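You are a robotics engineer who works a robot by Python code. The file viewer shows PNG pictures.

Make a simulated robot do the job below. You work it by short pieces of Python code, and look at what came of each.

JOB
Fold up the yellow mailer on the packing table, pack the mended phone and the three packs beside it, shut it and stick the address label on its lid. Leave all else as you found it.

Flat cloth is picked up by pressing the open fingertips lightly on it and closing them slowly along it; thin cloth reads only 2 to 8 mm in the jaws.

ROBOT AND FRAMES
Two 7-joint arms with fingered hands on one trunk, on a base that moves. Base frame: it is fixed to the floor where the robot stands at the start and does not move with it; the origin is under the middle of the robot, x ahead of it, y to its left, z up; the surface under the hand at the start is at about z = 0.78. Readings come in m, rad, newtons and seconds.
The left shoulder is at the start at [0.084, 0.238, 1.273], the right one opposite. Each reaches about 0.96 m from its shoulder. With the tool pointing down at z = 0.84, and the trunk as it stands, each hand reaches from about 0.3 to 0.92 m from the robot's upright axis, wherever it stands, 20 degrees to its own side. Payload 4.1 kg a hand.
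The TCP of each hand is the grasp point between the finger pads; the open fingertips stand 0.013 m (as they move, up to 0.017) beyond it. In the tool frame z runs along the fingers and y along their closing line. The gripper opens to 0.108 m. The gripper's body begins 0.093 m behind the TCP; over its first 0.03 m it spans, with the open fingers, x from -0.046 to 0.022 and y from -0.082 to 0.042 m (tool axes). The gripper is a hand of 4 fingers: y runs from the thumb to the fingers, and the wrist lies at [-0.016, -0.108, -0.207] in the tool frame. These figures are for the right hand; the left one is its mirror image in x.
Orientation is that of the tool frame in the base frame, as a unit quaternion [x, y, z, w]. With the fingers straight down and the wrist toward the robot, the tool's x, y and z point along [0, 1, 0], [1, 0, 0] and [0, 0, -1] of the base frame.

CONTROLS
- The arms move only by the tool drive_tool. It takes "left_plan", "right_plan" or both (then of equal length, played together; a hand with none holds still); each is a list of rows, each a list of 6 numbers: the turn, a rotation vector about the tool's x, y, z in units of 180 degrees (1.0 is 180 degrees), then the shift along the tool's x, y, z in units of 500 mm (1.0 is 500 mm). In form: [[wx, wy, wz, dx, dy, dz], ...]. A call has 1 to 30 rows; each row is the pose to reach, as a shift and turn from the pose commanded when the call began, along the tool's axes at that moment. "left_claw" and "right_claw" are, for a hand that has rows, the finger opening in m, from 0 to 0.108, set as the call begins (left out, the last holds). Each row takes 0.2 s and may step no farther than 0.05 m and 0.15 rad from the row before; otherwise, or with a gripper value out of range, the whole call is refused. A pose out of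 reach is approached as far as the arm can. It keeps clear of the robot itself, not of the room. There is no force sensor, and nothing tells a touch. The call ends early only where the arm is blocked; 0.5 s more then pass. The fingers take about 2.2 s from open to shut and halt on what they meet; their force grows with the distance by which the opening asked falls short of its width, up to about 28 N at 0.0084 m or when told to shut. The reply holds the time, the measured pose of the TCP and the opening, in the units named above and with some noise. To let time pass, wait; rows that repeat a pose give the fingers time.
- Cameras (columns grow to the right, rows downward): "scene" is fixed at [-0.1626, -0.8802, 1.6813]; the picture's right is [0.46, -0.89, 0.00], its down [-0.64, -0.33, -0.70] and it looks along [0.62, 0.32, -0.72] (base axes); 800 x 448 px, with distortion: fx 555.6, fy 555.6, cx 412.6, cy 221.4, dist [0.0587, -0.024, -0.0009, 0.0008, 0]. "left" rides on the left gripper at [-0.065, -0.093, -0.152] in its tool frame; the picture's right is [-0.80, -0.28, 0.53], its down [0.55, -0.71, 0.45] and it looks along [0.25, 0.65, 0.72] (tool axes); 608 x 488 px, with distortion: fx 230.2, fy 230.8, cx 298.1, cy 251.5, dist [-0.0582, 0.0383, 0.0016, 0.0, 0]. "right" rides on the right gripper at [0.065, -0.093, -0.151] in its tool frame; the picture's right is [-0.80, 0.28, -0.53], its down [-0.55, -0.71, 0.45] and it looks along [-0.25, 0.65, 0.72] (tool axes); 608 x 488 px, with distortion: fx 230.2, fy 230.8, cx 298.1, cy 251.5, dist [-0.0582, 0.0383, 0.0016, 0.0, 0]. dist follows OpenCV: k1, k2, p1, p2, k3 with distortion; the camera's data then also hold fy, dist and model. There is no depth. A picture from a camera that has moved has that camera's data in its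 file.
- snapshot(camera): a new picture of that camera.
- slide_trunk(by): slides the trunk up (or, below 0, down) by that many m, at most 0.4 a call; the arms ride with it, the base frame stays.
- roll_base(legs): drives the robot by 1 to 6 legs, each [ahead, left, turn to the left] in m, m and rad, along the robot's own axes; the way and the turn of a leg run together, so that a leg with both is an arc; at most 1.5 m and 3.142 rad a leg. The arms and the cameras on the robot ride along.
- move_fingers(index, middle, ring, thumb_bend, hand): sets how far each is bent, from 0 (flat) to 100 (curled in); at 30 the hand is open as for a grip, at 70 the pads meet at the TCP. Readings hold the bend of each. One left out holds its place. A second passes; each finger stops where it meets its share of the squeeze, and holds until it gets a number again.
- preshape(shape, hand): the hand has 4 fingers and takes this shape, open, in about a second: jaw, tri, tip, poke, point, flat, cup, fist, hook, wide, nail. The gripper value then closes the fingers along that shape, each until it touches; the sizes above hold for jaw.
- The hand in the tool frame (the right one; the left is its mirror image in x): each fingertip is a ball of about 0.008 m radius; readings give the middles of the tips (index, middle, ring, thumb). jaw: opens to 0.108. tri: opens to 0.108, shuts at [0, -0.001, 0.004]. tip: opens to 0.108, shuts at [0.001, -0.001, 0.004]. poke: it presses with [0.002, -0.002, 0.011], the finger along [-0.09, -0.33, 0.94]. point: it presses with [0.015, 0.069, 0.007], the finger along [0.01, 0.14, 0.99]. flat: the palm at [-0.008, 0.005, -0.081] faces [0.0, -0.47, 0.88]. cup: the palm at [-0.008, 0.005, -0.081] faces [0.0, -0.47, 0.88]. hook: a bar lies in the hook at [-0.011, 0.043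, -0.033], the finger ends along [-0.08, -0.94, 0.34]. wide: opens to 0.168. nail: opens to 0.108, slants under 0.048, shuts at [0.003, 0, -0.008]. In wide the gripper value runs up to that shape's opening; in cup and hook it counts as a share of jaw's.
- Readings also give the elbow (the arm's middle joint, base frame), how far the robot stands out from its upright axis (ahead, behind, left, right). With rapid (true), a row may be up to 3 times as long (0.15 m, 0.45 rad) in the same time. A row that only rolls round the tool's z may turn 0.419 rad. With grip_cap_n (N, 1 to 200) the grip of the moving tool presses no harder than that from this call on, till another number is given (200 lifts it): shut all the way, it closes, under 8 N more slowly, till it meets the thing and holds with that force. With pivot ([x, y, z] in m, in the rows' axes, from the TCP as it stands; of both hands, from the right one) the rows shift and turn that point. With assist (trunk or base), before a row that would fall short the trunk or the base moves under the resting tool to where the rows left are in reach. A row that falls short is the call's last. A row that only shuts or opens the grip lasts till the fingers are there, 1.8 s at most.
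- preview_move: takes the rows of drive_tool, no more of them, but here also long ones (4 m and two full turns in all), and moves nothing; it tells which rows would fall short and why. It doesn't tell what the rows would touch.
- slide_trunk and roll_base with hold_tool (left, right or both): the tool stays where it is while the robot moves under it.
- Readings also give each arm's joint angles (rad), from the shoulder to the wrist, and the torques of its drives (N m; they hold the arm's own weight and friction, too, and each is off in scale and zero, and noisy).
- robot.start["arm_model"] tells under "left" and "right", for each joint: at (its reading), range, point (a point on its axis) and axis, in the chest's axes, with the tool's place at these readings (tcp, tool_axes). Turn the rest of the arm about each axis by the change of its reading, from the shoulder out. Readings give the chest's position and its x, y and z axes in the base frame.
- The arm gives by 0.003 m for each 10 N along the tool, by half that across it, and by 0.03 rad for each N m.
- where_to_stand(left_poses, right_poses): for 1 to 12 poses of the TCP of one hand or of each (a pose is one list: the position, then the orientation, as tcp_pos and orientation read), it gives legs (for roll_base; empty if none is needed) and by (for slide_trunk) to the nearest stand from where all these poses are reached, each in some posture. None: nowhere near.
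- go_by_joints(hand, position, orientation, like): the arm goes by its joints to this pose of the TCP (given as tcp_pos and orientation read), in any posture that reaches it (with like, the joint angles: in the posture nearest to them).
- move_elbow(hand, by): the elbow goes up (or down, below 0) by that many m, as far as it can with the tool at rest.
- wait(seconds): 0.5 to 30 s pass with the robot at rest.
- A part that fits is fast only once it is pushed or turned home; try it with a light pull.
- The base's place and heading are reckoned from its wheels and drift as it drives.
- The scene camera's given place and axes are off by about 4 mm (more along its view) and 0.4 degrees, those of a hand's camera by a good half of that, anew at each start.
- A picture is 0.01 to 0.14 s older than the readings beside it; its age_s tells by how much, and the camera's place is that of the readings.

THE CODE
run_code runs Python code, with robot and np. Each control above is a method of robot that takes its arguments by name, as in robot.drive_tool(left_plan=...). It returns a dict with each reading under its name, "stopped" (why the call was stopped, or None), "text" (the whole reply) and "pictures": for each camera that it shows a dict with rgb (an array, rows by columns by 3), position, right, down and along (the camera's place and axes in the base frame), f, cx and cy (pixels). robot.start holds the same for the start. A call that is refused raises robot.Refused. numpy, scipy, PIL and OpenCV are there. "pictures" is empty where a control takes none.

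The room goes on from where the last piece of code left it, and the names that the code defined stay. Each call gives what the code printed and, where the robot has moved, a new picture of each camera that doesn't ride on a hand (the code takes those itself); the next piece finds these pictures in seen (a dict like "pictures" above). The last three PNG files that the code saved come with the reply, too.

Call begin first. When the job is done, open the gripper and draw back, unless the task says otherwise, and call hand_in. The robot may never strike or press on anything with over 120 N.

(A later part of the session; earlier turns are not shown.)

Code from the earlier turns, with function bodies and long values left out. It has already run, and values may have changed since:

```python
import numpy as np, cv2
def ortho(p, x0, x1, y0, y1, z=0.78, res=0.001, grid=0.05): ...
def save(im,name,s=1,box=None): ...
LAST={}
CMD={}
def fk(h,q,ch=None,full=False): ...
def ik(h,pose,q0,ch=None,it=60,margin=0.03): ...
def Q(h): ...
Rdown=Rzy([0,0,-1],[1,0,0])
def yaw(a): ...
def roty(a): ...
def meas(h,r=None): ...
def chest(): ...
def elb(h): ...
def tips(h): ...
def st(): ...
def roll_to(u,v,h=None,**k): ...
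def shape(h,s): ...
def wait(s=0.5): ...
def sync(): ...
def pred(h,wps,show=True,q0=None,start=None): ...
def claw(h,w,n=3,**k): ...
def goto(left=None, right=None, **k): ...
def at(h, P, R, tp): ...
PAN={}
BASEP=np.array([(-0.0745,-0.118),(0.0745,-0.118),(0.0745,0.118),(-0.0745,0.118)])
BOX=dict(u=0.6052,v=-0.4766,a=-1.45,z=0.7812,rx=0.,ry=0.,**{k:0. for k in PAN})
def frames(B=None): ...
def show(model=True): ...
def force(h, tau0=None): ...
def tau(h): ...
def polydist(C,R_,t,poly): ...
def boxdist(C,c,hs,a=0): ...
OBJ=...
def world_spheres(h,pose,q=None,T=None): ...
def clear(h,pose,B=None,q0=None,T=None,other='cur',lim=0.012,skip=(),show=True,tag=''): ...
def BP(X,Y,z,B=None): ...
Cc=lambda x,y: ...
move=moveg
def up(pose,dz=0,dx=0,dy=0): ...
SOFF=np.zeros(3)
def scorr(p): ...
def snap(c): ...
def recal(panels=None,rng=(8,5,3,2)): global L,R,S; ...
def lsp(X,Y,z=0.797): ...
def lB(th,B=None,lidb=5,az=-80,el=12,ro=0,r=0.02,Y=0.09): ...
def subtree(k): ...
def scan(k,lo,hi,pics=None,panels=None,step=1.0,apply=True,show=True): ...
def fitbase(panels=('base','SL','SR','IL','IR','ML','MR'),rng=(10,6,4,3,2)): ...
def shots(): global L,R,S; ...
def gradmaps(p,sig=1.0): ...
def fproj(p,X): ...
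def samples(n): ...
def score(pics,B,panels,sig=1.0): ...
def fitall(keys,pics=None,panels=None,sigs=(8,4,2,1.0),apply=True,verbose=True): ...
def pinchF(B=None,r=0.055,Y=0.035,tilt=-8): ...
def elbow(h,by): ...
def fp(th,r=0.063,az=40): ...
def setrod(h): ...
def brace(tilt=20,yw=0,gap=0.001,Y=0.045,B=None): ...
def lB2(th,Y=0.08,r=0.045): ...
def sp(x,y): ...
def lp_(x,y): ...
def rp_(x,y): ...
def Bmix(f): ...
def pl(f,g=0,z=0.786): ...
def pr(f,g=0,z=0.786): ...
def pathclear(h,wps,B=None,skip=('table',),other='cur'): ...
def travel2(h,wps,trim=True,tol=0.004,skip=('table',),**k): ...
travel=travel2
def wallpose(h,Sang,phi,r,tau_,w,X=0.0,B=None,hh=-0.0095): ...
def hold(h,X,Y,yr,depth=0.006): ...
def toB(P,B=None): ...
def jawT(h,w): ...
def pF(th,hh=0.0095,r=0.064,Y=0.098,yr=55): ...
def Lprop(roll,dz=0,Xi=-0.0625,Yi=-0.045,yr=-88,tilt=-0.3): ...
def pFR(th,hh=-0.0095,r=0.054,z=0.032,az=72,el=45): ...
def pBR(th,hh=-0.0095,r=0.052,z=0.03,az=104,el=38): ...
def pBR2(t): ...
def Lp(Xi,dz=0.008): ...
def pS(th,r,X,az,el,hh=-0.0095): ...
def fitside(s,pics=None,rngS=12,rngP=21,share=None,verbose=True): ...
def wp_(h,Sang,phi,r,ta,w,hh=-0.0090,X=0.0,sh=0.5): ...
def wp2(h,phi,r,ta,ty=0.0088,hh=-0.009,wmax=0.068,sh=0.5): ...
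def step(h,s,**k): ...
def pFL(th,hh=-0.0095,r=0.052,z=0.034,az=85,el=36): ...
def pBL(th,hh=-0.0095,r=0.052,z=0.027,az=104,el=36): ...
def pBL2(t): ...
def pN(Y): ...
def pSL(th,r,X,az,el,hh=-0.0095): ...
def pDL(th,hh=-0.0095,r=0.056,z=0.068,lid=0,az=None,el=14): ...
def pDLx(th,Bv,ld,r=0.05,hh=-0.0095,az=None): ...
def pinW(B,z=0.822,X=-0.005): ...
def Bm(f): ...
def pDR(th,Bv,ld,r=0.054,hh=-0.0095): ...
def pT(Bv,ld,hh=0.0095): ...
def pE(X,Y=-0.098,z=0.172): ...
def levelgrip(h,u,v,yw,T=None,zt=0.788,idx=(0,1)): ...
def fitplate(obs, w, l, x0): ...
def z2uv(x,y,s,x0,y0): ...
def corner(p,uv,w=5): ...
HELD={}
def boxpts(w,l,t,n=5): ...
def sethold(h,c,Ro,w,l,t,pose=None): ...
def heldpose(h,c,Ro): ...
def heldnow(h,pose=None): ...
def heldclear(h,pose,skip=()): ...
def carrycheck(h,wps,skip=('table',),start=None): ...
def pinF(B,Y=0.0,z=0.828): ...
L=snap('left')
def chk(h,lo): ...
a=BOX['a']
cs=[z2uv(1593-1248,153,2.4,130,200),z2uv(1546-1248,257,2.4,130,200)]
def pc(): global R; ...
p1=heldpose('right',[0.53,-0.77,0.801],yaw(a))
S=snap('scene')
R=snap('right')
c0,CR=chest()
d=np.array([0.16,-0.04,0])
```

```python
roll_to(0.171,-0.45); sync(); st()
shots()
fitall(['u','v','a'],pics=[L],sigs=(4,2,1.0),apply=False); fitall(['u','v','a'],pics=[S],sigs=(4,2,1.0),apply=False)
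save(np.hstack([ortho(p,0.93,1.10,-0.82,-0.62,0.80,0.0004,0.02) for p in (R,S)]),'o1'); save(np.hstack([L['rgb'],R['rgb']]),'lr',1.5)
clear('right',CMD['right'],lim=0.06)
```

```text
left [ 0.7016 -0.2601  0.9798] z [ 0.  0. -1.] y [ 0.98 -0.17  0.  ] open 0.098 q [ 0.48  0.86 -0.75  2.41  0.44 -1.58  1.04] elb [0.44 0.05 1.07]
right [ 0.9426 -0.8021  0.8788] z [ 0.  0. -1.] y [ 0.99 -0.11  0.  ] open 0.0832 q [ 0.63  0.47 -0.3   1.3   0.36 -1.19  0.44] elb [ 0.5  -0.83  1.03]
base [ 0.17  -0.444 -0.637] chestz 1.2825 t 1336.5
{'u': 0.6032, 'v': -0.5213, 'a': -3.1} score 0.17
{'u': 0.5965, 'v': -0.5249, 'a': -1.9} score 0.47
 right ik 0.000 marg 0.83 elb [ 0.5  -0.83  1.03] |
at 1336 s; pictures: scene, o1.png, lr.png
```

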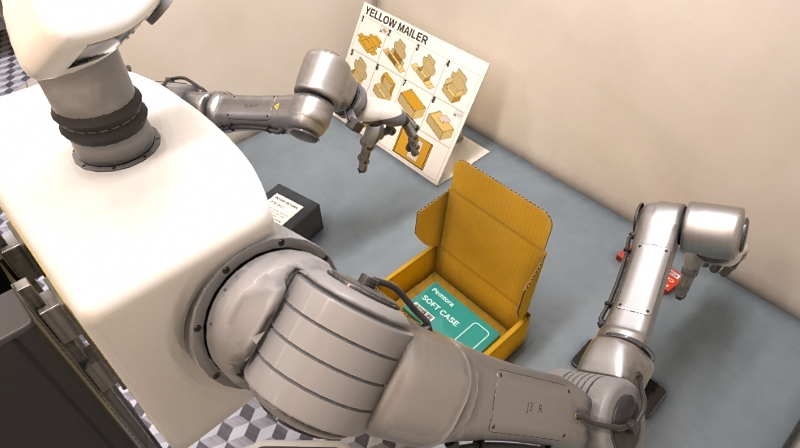

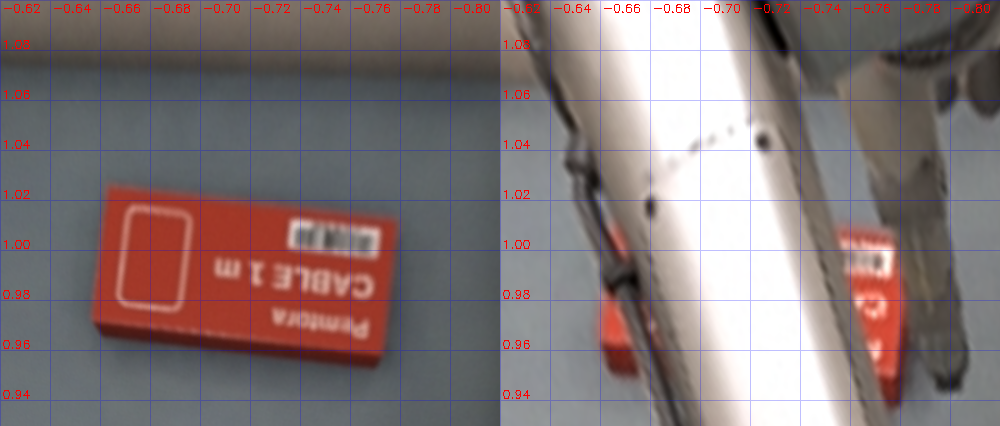

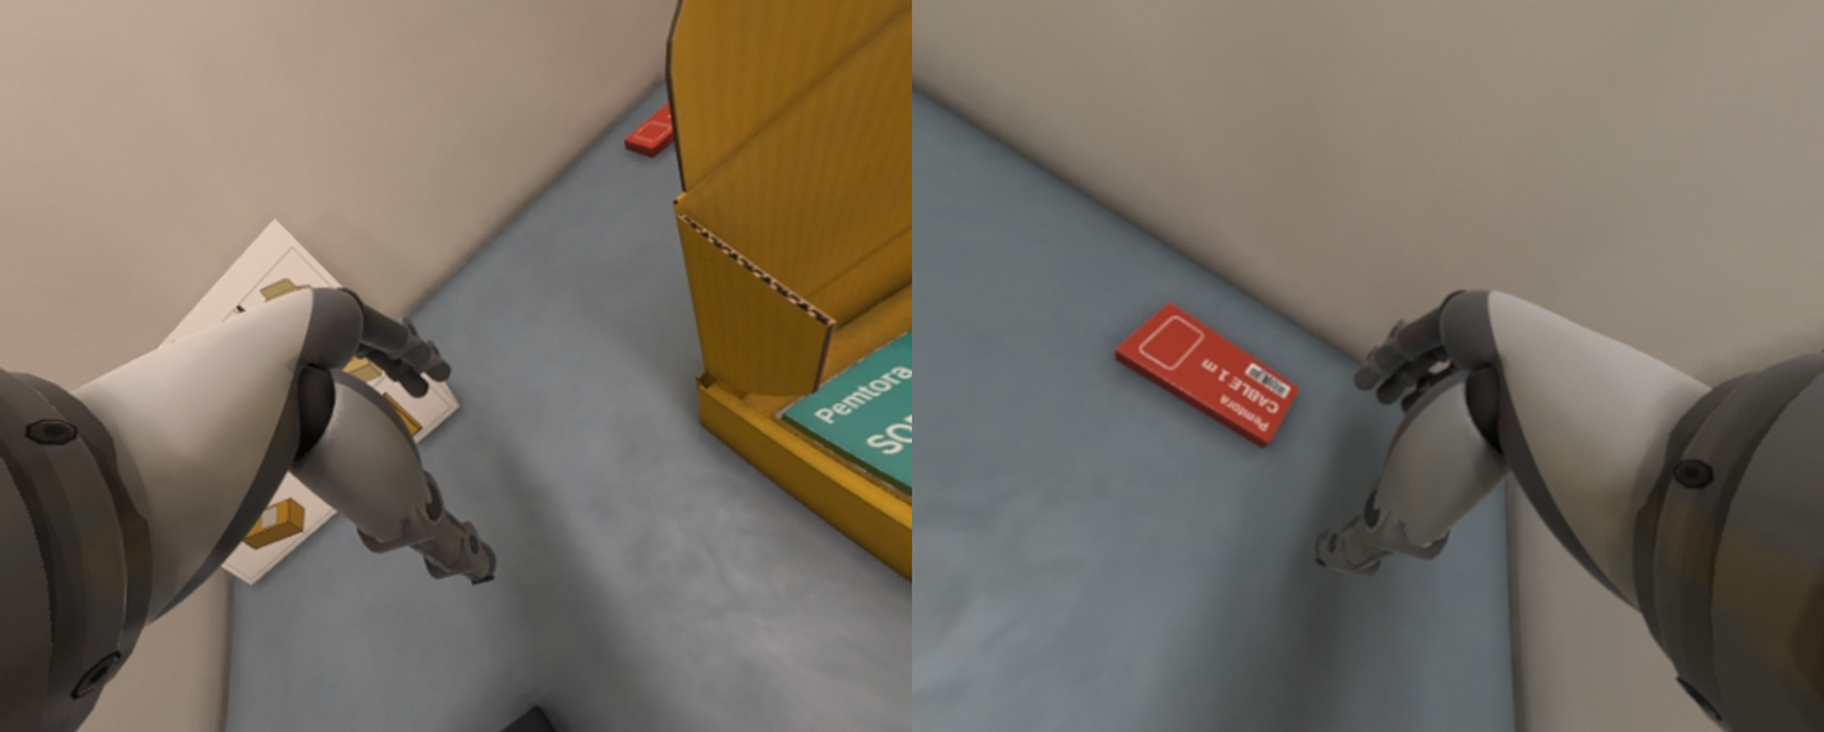

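```python
CB=dict(u=0.995,v=-0.718,a=-6.7)
def jawgrip(h,u,v,yw,zt):
    T=np.array(LAST[h+'_fingertips']); t=np.degrees((0.004-0.0025)/(T[1,1]-T[3,1])); Rg=yaw(yw)*roty(-t)*Rdown
    m=(T[1]+T[3])/2; m[2]=0.0032
    return at(h,[u,v,zt],Rg,m)
ps=jawgrip('right',CB['u'],CB['v'],CB['a'],0.789)
carrycheck('right',[up(ps,0.04),ps],skip=('table','cable'))
travel('right',[up(ps,0.035)],skip=('table',))
R=snap('right'); save(ortho(R,0.93,1.10,-0.82,-0.62,0.794,0.0003,0.02),'o1'); save(R,'r',1.5); print(tips('right')); clear('right',CMD['right'],lim=0.06)
```

```text
0 [ 0.996 -0.71   0.832] hand 30 ('wallB', 'ringP') held 9000 () marg 0.69 ikerr 0.000 elbV -0.82..-0.75
1 [ 0.996 -0.71   0.792] hand 23 ('DR', 'fore') held 9000 () marg 0.66 ikerr 0.000 elbV -0.74..-0.73
[[ 1.0492 -0.7065  0.8235]
 [ 1.0465 -0.7241  0.8239]
 [ 1.0456 -0.7412  0.828 ]
 [ 0.9473 -0.7084  0.825 ]]
 right ik 0.000 marg 0.68 elb [ 0.55 -0.74  1.05] | cable-thumbD 20, wallB-ringP 31, lid-fore 32, DR-fore 32, T-fore 34, table-indexD 35
at 1341 s; pictures: scene, o1.png, r.png
```

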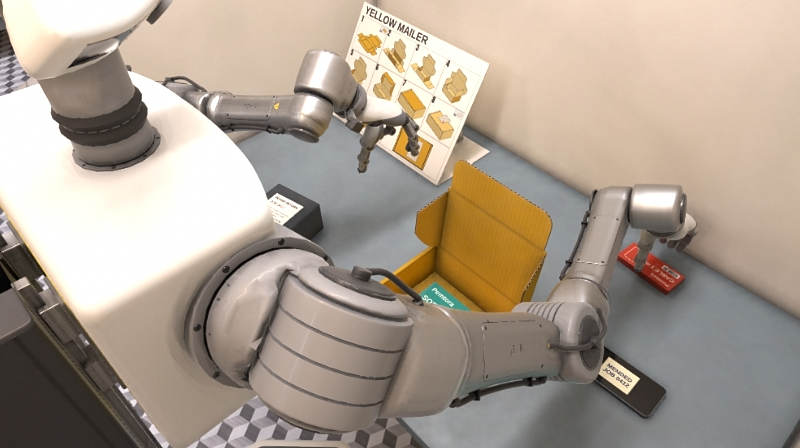

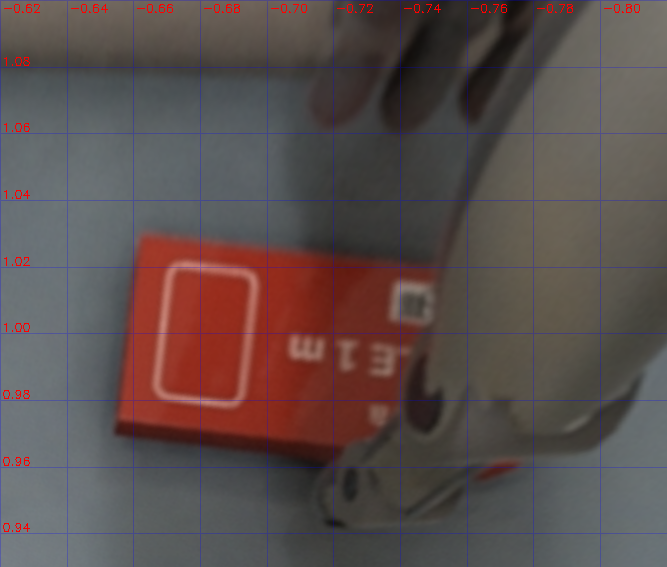

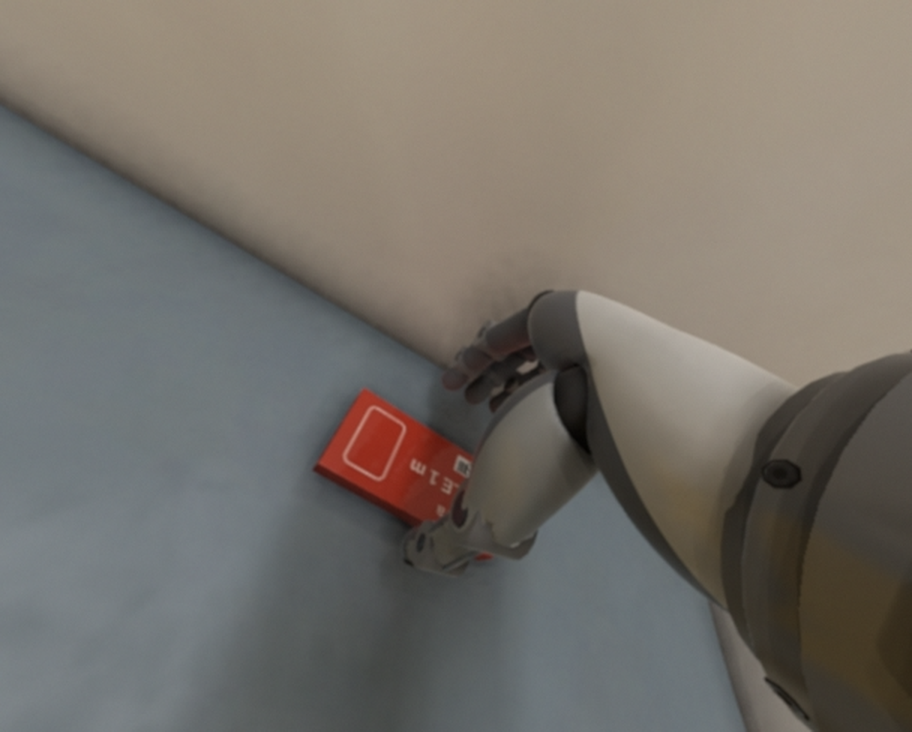

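```python
t0=tau('right'); ps=up(ps,0,-0.0015,0)
move(right=ps,ds=0.006,hold=2,quiet=True); print(np.round(tips('right'),4),np.round(force('right',t0),1))
R0=snap('right')
claw('right',0.044,9,grip_cap_n=12); wait(0.5); print(LAST['right_opening'],np.round(tips('right'),4))
Tm=tips('right'); mid=(Tm[1]+Tm[3])/2
sethold('right',[mid[0],CB['v'],0.794],yaw(CB['a']),0.056,0.12,0.014); OBJ.pop('cable',None)
R1=snap('right')
move(right=up(ps,0.015),ds=0.004,hold=2,quiet=True); print(LAST['right_opening'])
p1=heldpose('right',[0.90,-0.80,0.825],yaw(-3)); move(right=p1,ds=0.012,hold=1,quiet=True); print(LAST['right_opening'])
R=snap('right'); save(np.hstack([p['rgb'][200:420,130:390] for p in (R0,R1,R)]),'r',2.4)
```

```text
[[ 1.0477 -0.7049  0.7882]
 [ 1.045  -0.7225  0.7887]
 [ 1.0442 -0.7396  0.7928]
 [ 0.9455 -0.7072  0.7885]] [ 1.7 -1.6  4.3]
0.049 [[ 1.0254 -0.7036  0.788 ]
 [ 1.0226 -0.7215  0.7885]
 [ 1.0218 -0.7377  0.7924]
 [ 0.9577 -0.7071  0.7889]]
0.0479
0.0482
at 1350 s; pictures: scene, r.png
```

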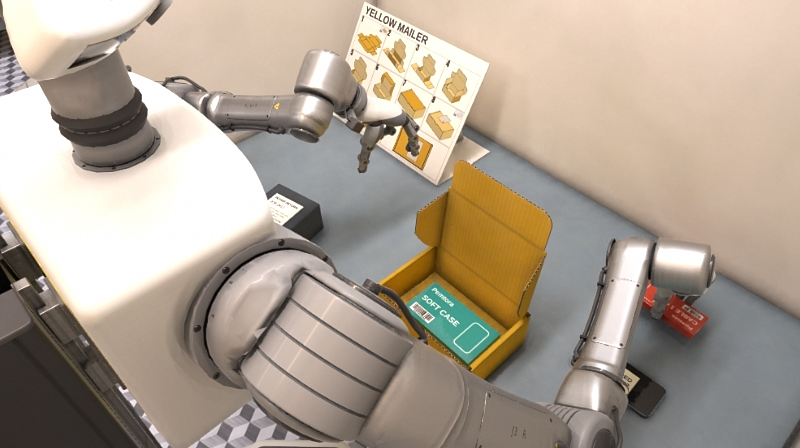

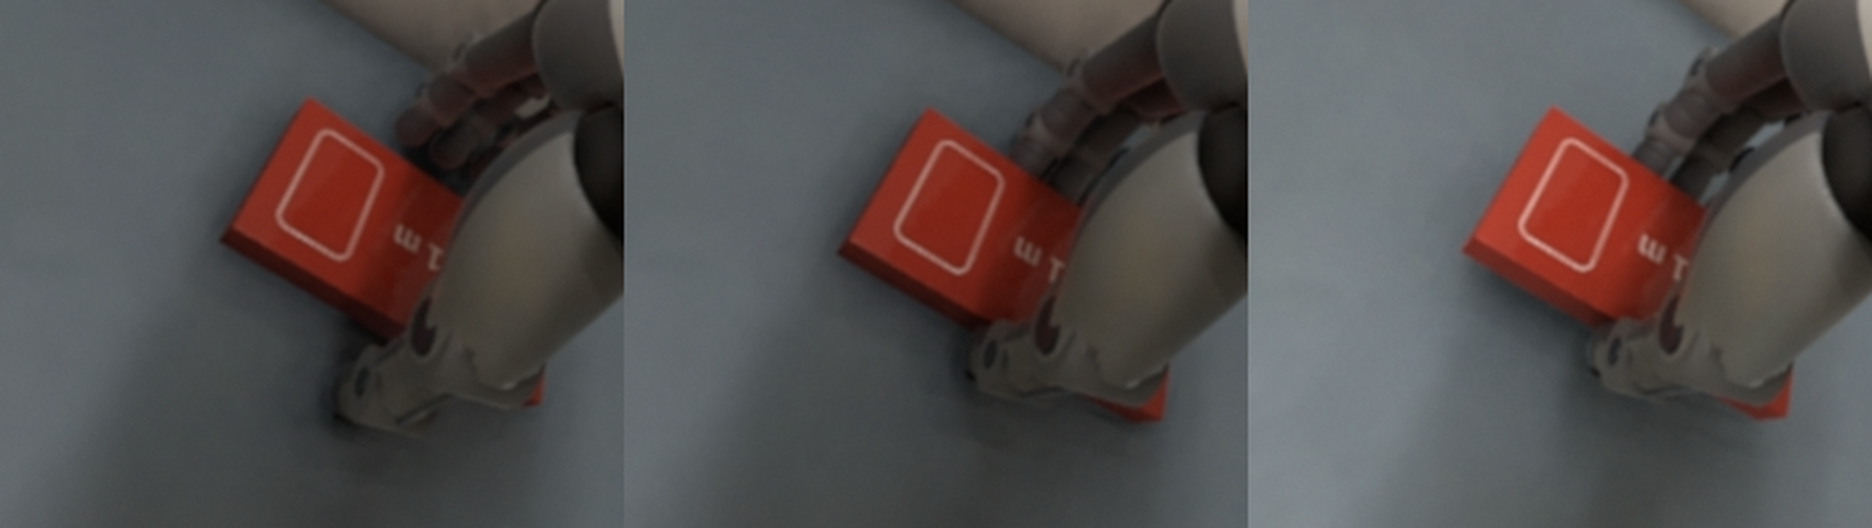

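```python
move(right=heldpose('right',[0.88,-0.83,0.83],yaw(0)),ds=0.012,quiet=True); chk('right',0.046)
roll_to(-0.05,-0.41); sync(); st(); chk('right',0.046)
shots()
b1=fitall(['u','v','a'],pics=[L,R],sigs=(4,2,1.0),apply=False); b2=fitall(['u','v','a'],pics=[S],sigs=(4,2,1.0),apply=False)
show()
```

```text
open 0.0482; left [ 0.4771 -0.2263  0.9783] z [ 0.  0. -1.] y [ 0.98 -0.17  0.  ] open 0.098 q [ 0.48  0.86 -0.75  2.4   0.44 -1.58  1.04] elb [0.21 0.09 1.06]
right [ 0.6616 -0.7808  0.8264] z [ 0.01  0.01 -1.  ] y [ 1.   -0.    0.01] open 0.0482 q [ 0.45  0.52 -0.31  1.44  0.42 -1.1   0.36] elb [ 0.21 -0.82  1.  ]
base [-0.057 -0.411 -1.152] chestz 1.2822 t 1354.6
open 0.0482; {'u': 0.599, 'v': -0.521, 'a': -1.3} score 0.52
{'u': 0.5964, 'v': -0.5248, 'a': -1.6} score 0.59
at 1355 s; pictures: scene, s.png, lr.png
```

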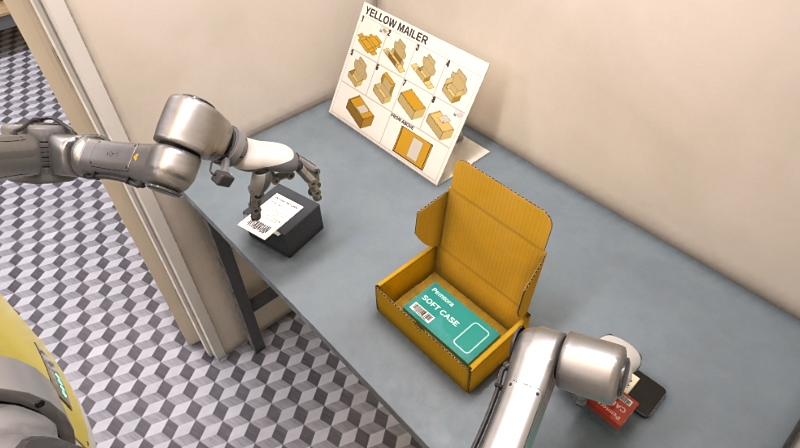

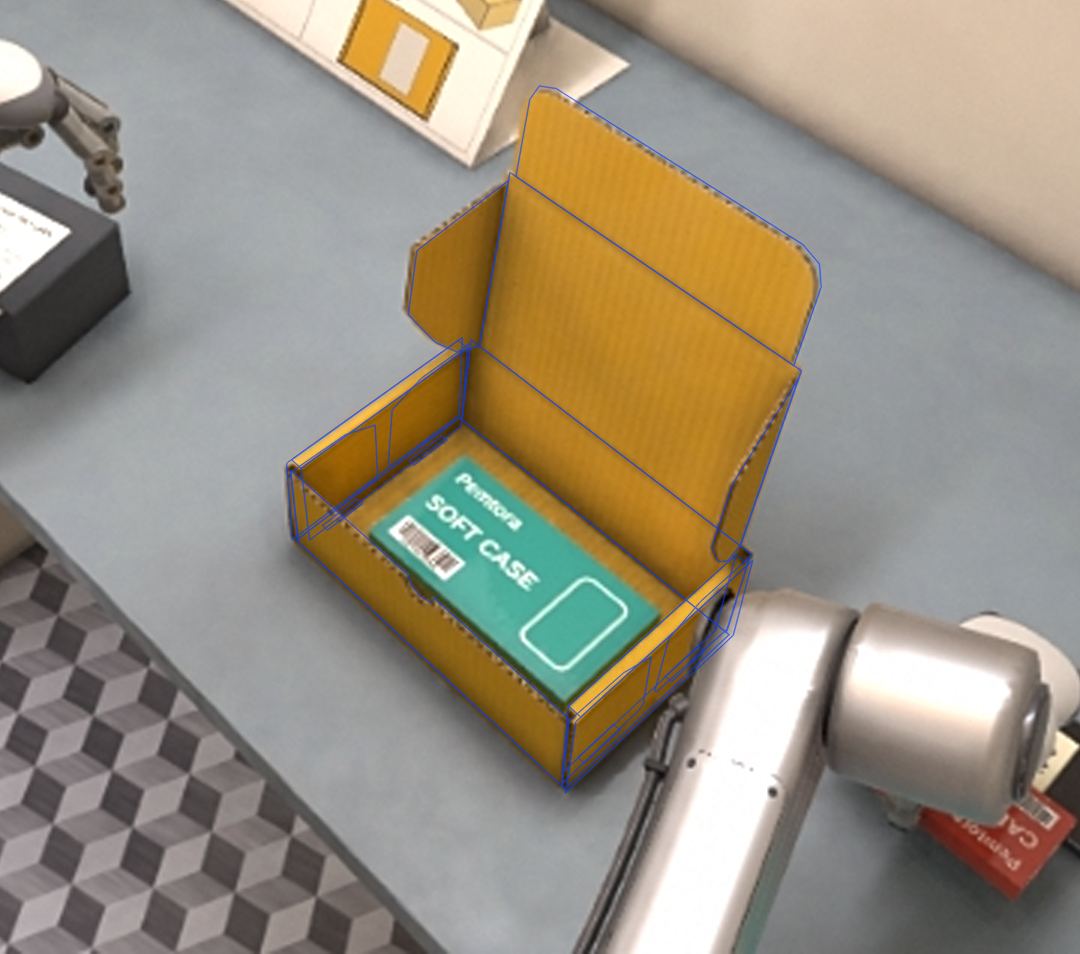

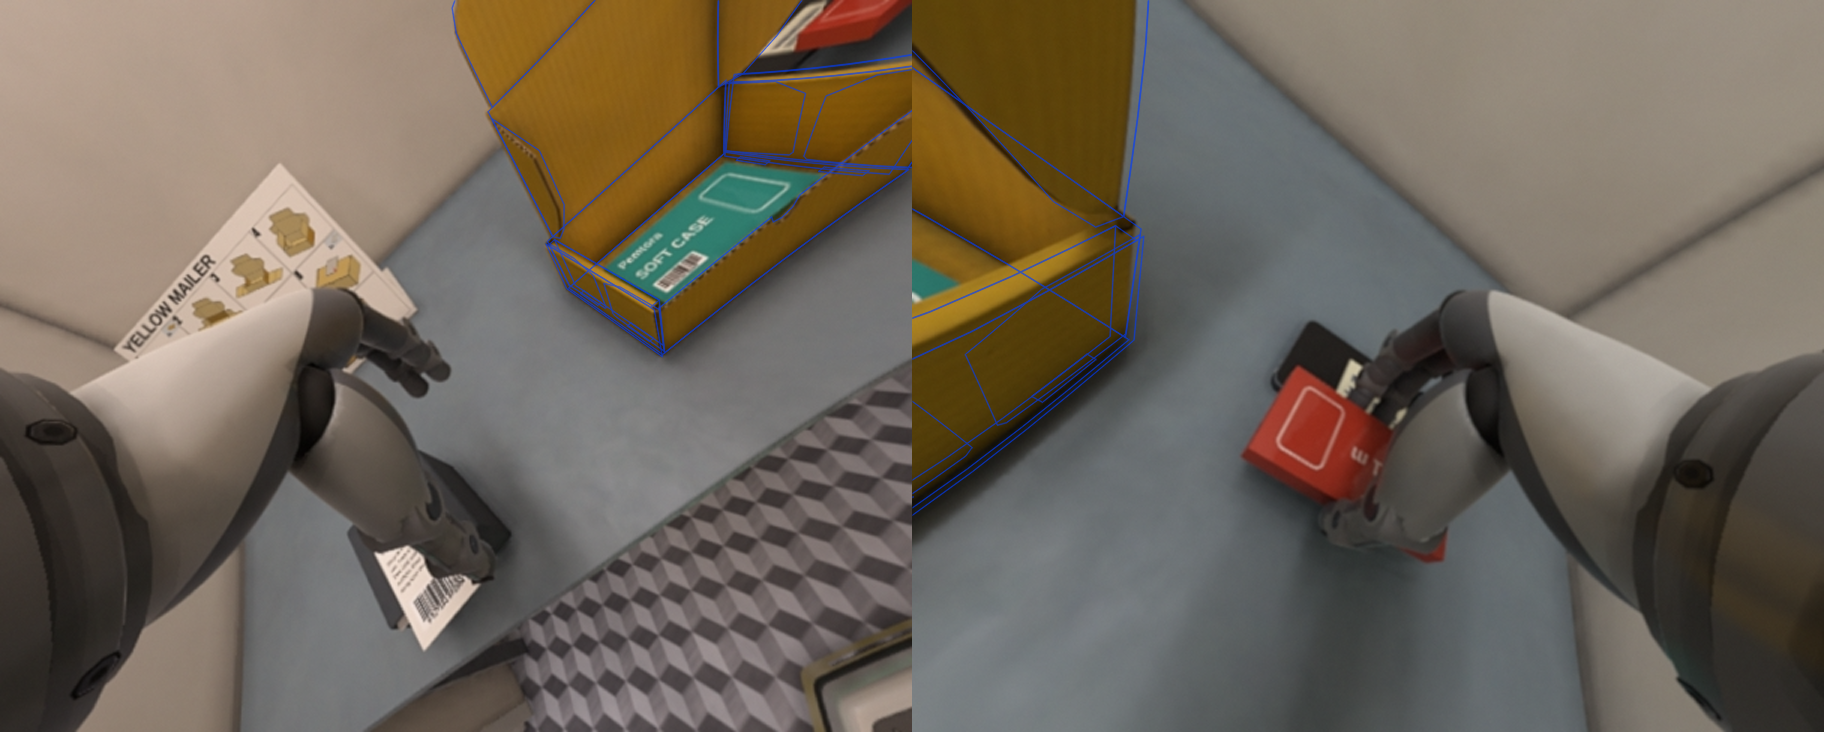

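```python
SOFF+=np.array([0.001,0.003,0.3]); BOX.update(u=0.599,v=-0.5215,a=-1.4); a=BOX['a']
wK=[heldpose('right',[0.54,-0.76,0.84],yaw(a)),heldpose('right',[0.535,-0.75,0.90],yaw(a)),heldpose('right',BP(-0.06,0.0,0.90),yaw(a)),heldpose('right',BP(0.004,0.0,0.885),yaw(a)),heldpose('right',BP(0.004,0.0,0.8155),yaw(a))]
carrycheck('right',wK,skip=('table','base'))
move(right=wK[0:2],ds=0.015,quiet=True); chk('right',0.046)
move(right=wK[2],ds=0.015,quiet=True); chk('right',0.046)
goto(right=wK[3],ds=0.012); chk('right',0.046); t0=tau('right')
for z in (0.83,0.819,0.816,0.8135):
    move(right=heldpose('right',BP(0.004,0.0,z),yaw(a)),ds=0.009,hold=1,quiet=True); f=force('right',t0); print(z,np.round(f,1),np.round(heldnow('right')[0],4),LAST['right_opening'])
    if f[2]>3.5: break
shots(); show(False)
```

```text
0 [ 0.545 -0.749  0.838] hand 29 ('phone', 'middleD') held 32 ('phone',) marg 0.63 ikerr 0.000 elbV -0.83..-0.82
1 [ 0.54  -0.739  0.898] hand 83 ('DR', 'indexP') held 52 ('SR',) marg 0.50 ikerr 0.000 elbV -0.84..-0.83
2 [ 0.544 -0.509  0.898] hand 18 ('DR', 'ringP') held 24 ('MR',) marg 0.39 ikerr 0.000 elbV -0.84..-0.70
3 [ 0.608 -0.511  0.883] hand 20 ('lid', 'ringP') held 23 ('F',) marg 0.41 ikerr 0.000 elbV -0.70..-0.69
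4 [ 0.608 -0.511  0.814] hand 12 ('B', 'ringP') held 43 ('B',) marg 0.55 ikerr 0.000 elbV -0.69..-0.69
open 0.0486; open 0.0485; right err mm [ 1.  -0.6  0. ] rot [-0.004  0.002 -0.002] open 0.0486
open 0.0486; 0.83 [ 0.9 -0.1 -1. ] [ 0.6034 -0.5215  0.8289] 0.0486
0.819 [ 1.  -0.1  0.4] [ 0.6035 -0.5204  0.8181] 0.0486
0.816 [-0.  -0.5  4.3] [ 0.6032 -0.5216  0.817 ] 0.0487
at 1369 s; pictures: scene, s.png, lr.png
```

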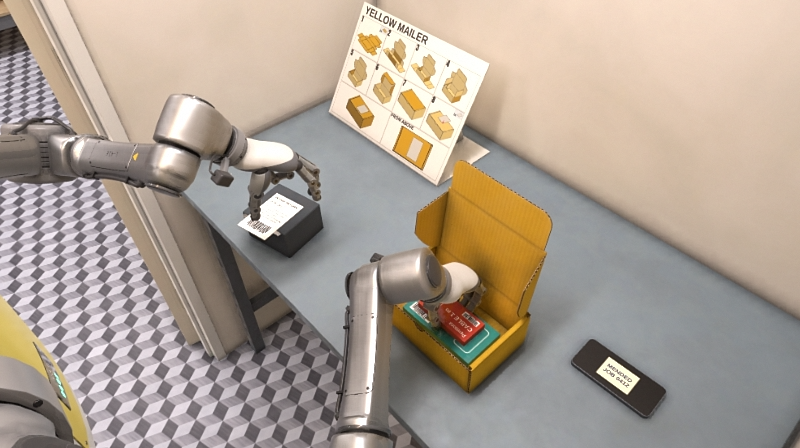

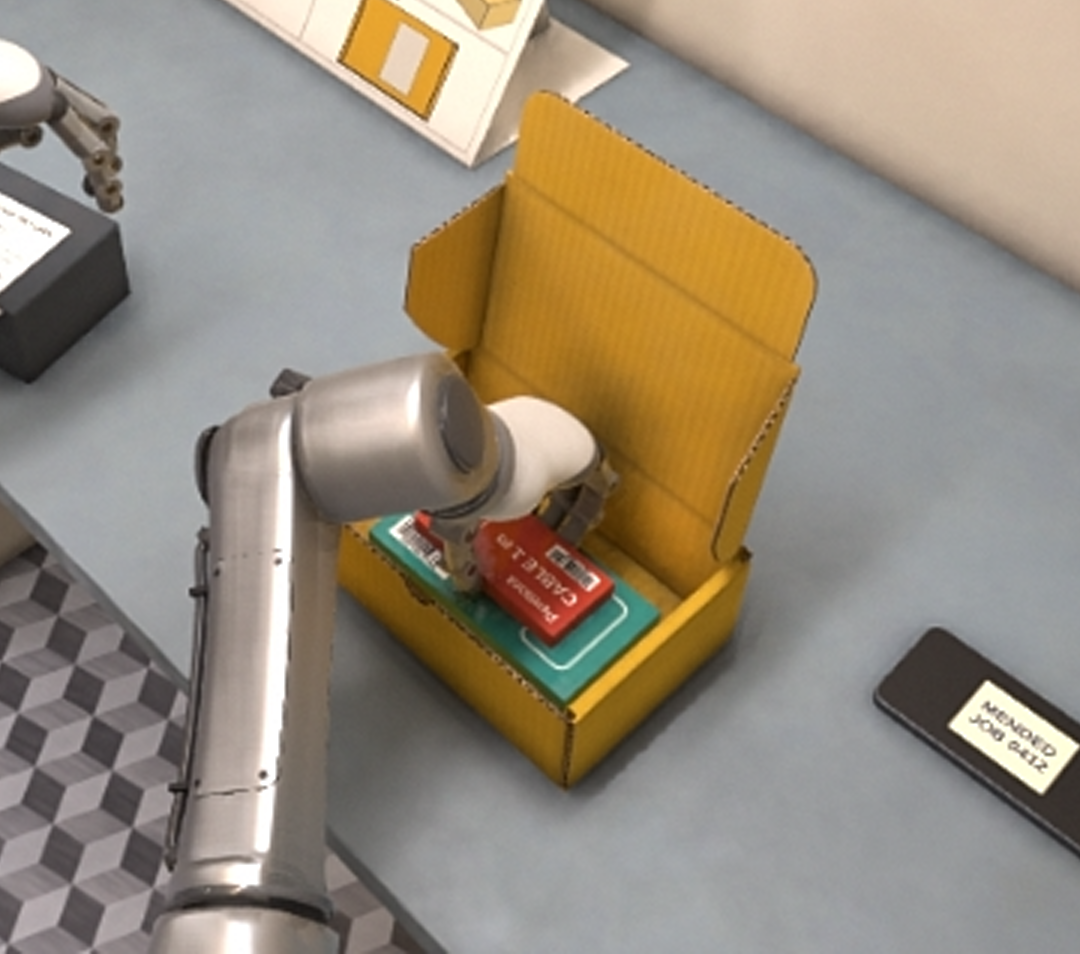

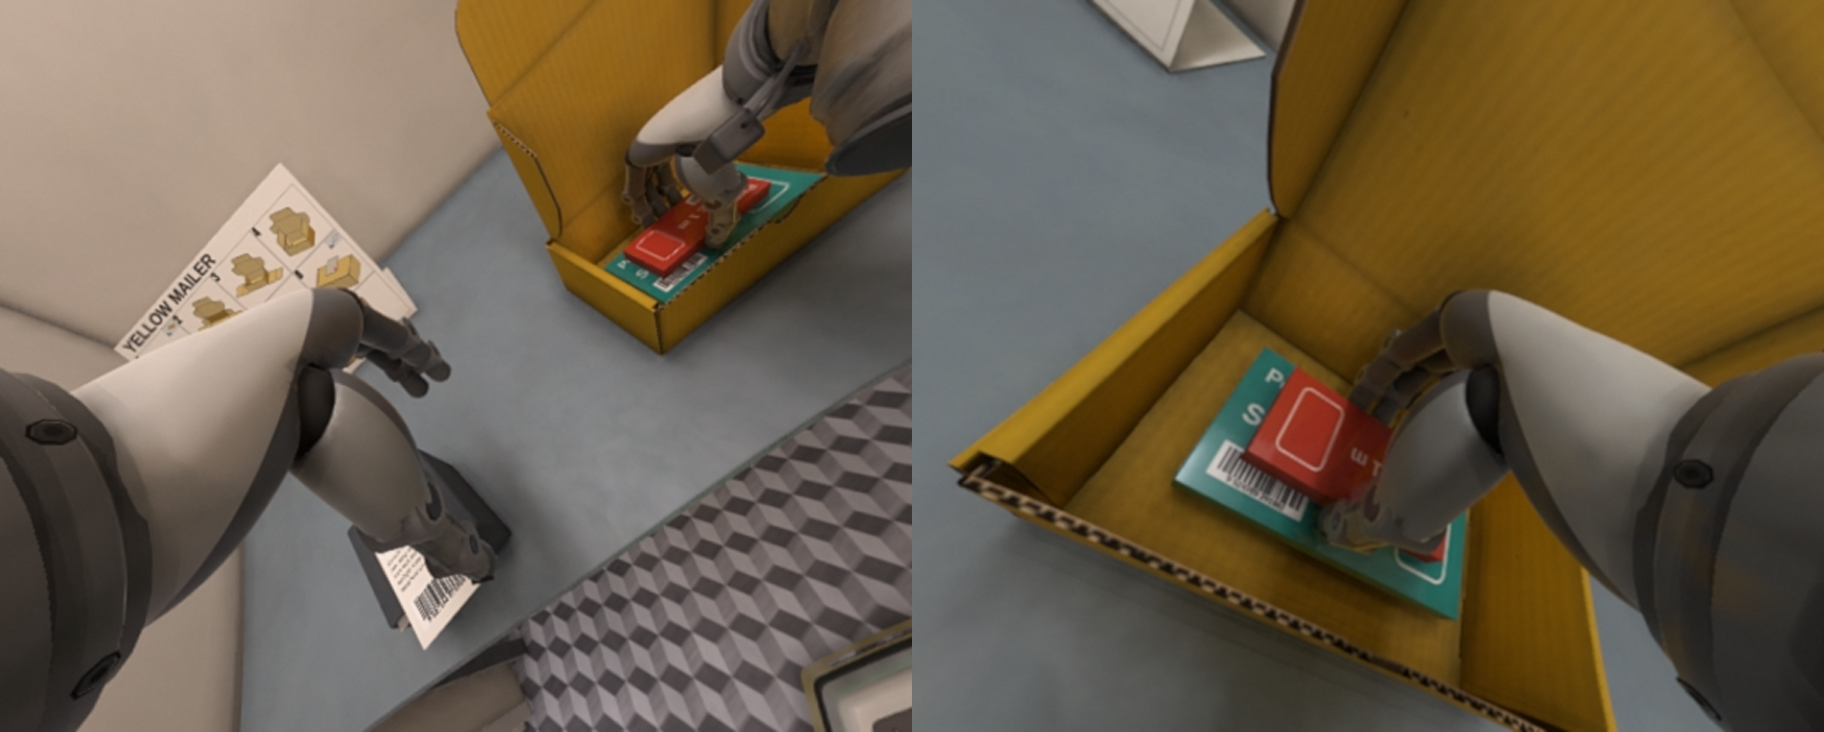

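```python
move(right=up(CMD['right'],0.0015),quiet=True)
claw('right',0.068,6); move(right=up(CMD['right'],0.085),ds=0.015,quiet=True); HELD.clear()
travel('right',[(np.array([0.53,-0.52,0.91]),Rdown),(np.array([0.54,-0.78,0.90]),Rdown),(np.array([0.729,-0.792,0.84]),Rdown)])
claw('right',0.094,6)
R=snap('right'); S=snap('scene'); save(ortho(R,0.67,0.79,-0.90,-0.70,0.788,0.0003,0.02),'o1')
for sg in (1,-1):
    q=Q('right')
    for u,v,y in [(0.729,-0.80,0),(0.62,-0.80,30*sg),(0.52,-0.79,60*sg),(0.46,-0.78,90*sg),(0.38,-0.78,90*sg)]:
        q,_=clear('right',(np.array([u,v,0.79]),yaw(y)*Rdown),q0=q,lim=0.06,skip=('table','phone')); print(np.round(q,2))
```

```text
right ik 0.000 marg 0.87 elb [ 0.28 -0.79  1.04] | 
[ 0.66  0.47 -0.36  0.96  0.52 -0.87  0.21]
 right ik 0.000 marg 1.03 elb [ 0.19 -0.87  1.02] | 
[ 0.42  0.69 -0.37  1.4   0.96 -0.97 -0.31]
 right ik 0.000 marg 0.91 elb [ 0.14 -0.93  1.05] | wallR-elbow 47
[ 0.3   0.86 -0.39  1.6   1.36 -1.09 -0.81]
 right ik 0.000 marg 0.70 elb [ 0.14 -0.94  1.07] | wallR-elbow 31
[ 0.32  0.92 -0.46  1.63  1.58 -1.3  -1.27]
 right ik 0.000 marg 0.64 elb [ 0.07 -0.97  1.08] | wallR-elbow 1
[ 0.11  1.02 -0.41  1.88  1.57 -1.22 -1.22]
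 right ik 0.000 marg 0.87 elb [ 0.28 -0.79  1.04] | 
[ 0.66  0.47 -0.36  0.96  0.52 -0.87  0.21]
 right ik 0.000 marg 0.77 elb [ 0.18 -0.78  0.96] | DR-cam 47
[ 0.36  0.39 -0.25  1.43 -0.01 -1.23  0.85]
 right ik 0.000 marg 0.43 elb [ 0.13 -0.73  0.92] | 
[ 0.2   0.22 -0.2   1.64 -0.35 -1.58  1.24]
 right ik 0.000 marg 0.16 elb [ 0.12 -0.67  0.91] | 
[ 0.19  0.07 -0.11  1.63 -0.57 -1.85  1.56]
 right ik 0.000 marg 0.13 elb [ 0.04 -0.67  0.9 ] | 
[-0.    0.05 -0.15  1.86 -0.62 -1.87  1.52]
at 1387 s; pictures: scene, o1.png
```

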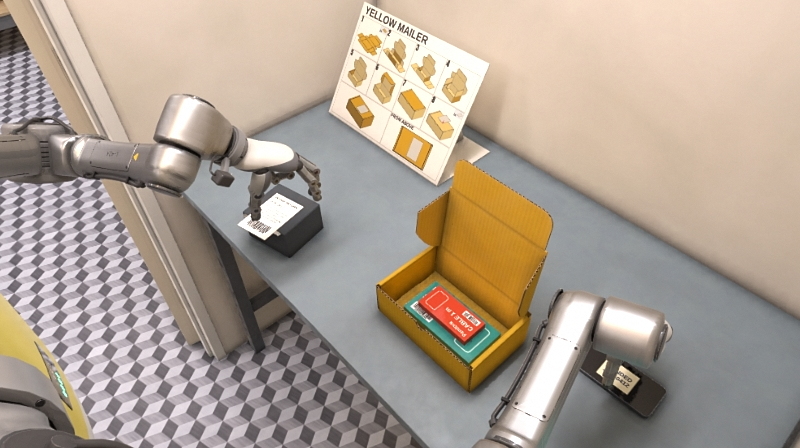

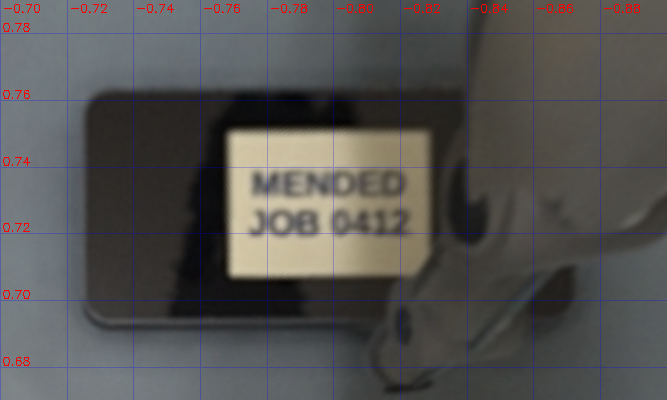

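```python
OBJ.pop('phone',None)
def jg(u,v,y,zt=0.788): 
    Rg=yaw(y)*roty(-0.8)*Rdown
    return at('right',[u,v,zt],Rg,np.array([-0.008,0,0.0032]))
ps=jg(0.7285,-0.7988,0.3)
goto(right=up(ps,0.016),ds=0.012); t0=tau('right')
move(right=ps,ds=0.004,hold=2,quiet=True); print(np.round(tips('right'),4),np.round(force('right',t0),1))
claw('right',0.060,9,grip_cap_n=6); print(LAST['right_opening'])
move(right=jg(0.62,-0.80,30),ds=0.01,dr=0.05,quiet=True); chk('right',0.063); print(elb('right'),np.round(tips('right')[:,2],4))
move(right=jg(0.54,-0.78,60),ds=0.01,dr=0.05,quiet=True); chk('right',0.063); print(elb('right'),np.round(tips('right')[:,2],4))
R=snap('right'); save(R,'r',1.5)
```

```text
right err mm [0.6 0.8 1.8] rot [0.005 0.    0.001] open 0.0946
[[ 0.7845 -0.7832  0.7893]
 [ 0.7847 -0.8016  0.7895]
 [ 0.7857 -0.8192  0.7936]
 [ 0.6757 -0.7993  0.7883]] [-0.   0.2  0.1]
0.0674
open 0.0681; [ 0.1822 -0.8798  1.0226] [0.7891 0.7889 0.7915 0.7892]
open 0.0669; [ 0.15   -0.9195  1.0418] [0.7894 0.7897 0.7938 0.7891]
at 1399 s; pictures: scene, r.png
```

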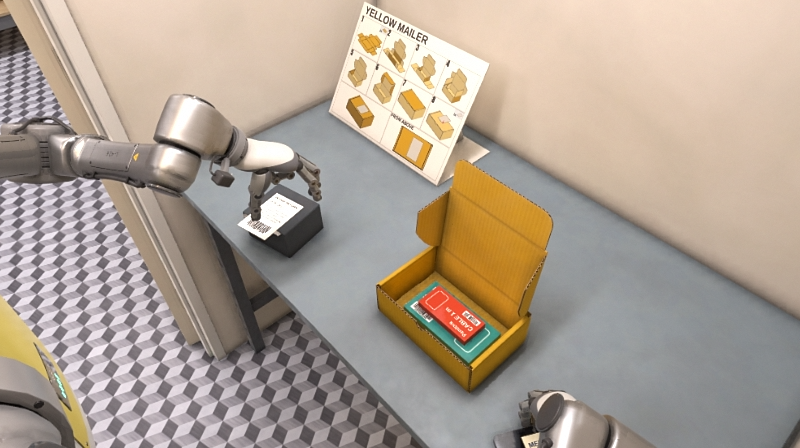

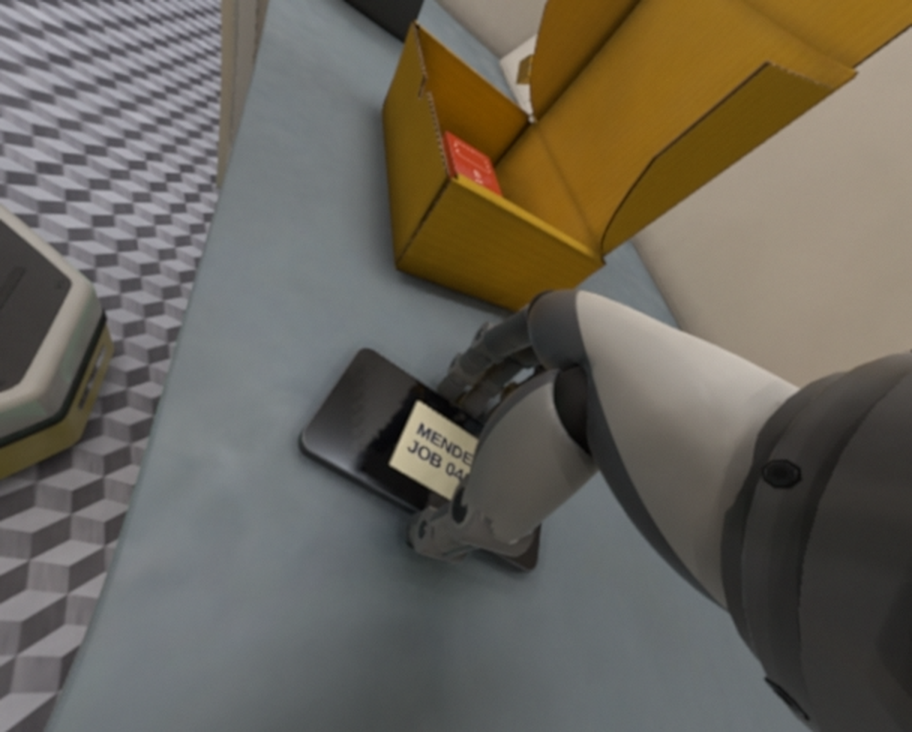

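```python
c=CMD['right']; elbow('right',-0.05); print(elb('right')); chk('right',0.063)
move(right=jg(0.49,-0.725,88.4),ds=0.01,dr=0.05,quiet=True); chk('right',0.063); print(elb('right'),np.round(tips('right'),4))
R=snap('right'); S=snap('scene'); save(np.hstack([ortho(R,0.36,0.60,-0.82,-0.62,z,0.0004,0.02) for z in (0.788,0.78)]),'o1'); save(R,'r',1.5); st()
```

```text
[ 0.1472 -0.8718  0.9969]
open 0.0672; open 0.0687; [ 0.15   -0.878   1.0006] [[ 0.4735 -0.6875  0.7882]
 [ 0.4929 -0.6874  0.7892]
 [ 0.5092 -0.6875  0.7919]
 [ 0.4852 -0.7702  0.7887]]
left [ 0.4762 -0.2265  0.9794] z [ 0.  0. -1.] y [ 0.98 -0.17  0.  ] open 0.098 q [ 0.48  0.86 -0.75  2.4   0.44 -1.58  1.04] elb [0.21 0.09 1.07]
right [ 0.4815 -0.7261  0.7924] z [ 0.    0.01 -1.  ] y [0.02 1.   0.01] open 0.0687 q [ 0.3   0.67 -0.27  1.66  1.34 -1.49 -1.18] elb [ 0.15 -0.88  1.  ]
base [-0.057 -0.411 -1.152] chestz 1.2827 t 1402.8
at 1403 s; pictures: scene, o1.png, r.png
```

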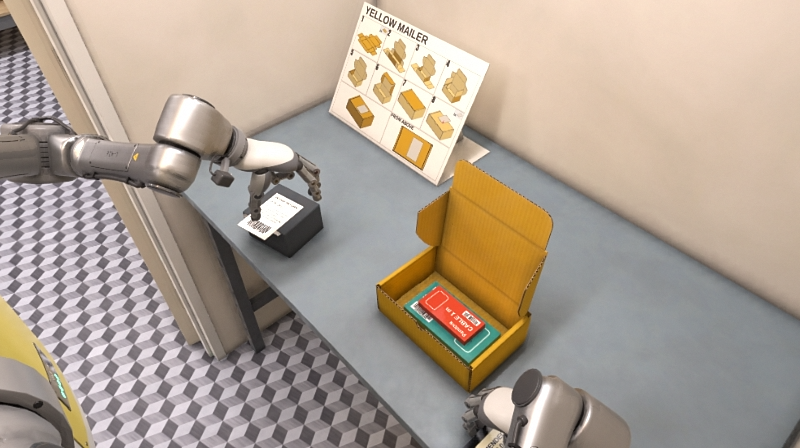

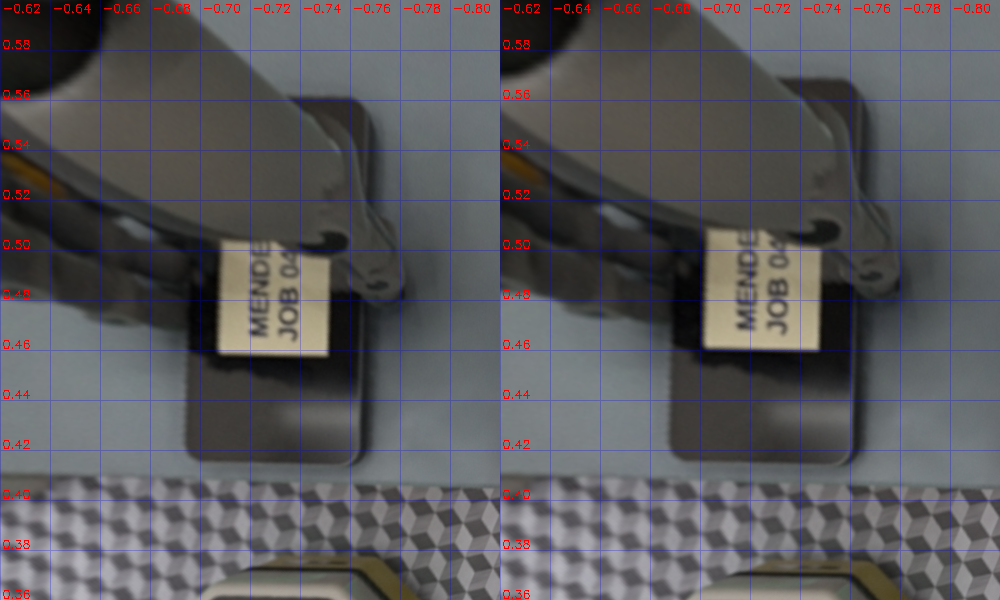

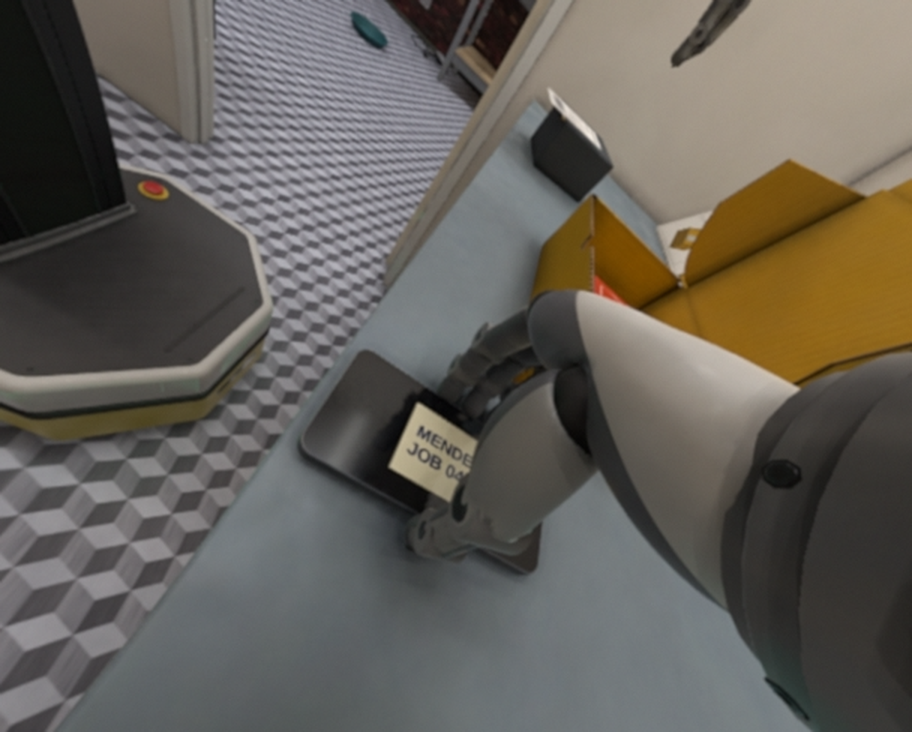

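```python
p1=up(CMD['right'],0,-0.0615,0.004)
pred('right',p1)
move(right=p1,ds=0.006,hold=2,quiet=True); chk('right',0.063); print(elb('right'),np.round(tips('right'),4))
R=snap('right'); o=[ortho(R,0.33,0.53,-0.82,-0.62,z,0.0004,0.02) for z in (0.788,0.78)]; save(np.hstack(o),'o1')
```

```text
right pred q [ 0.15  0.71 -0.24  1.84  1.33 -1.47 -1.13] ikerr 0.0000 marg 0.53 elbV -0.89 elbZmin 1.00
open 0.069; [ 0.0925 -0.8912  0.9957] [[ 0.4121 -0.6832  0.7886]
 [ 0.4312 -0.682   0.7891]
 [ 0.4478 -0.6831  0.7922]
 [ 0.4239 -0.7659  0.7891]]
at 1406 s; pictures: scene, o1.png
```

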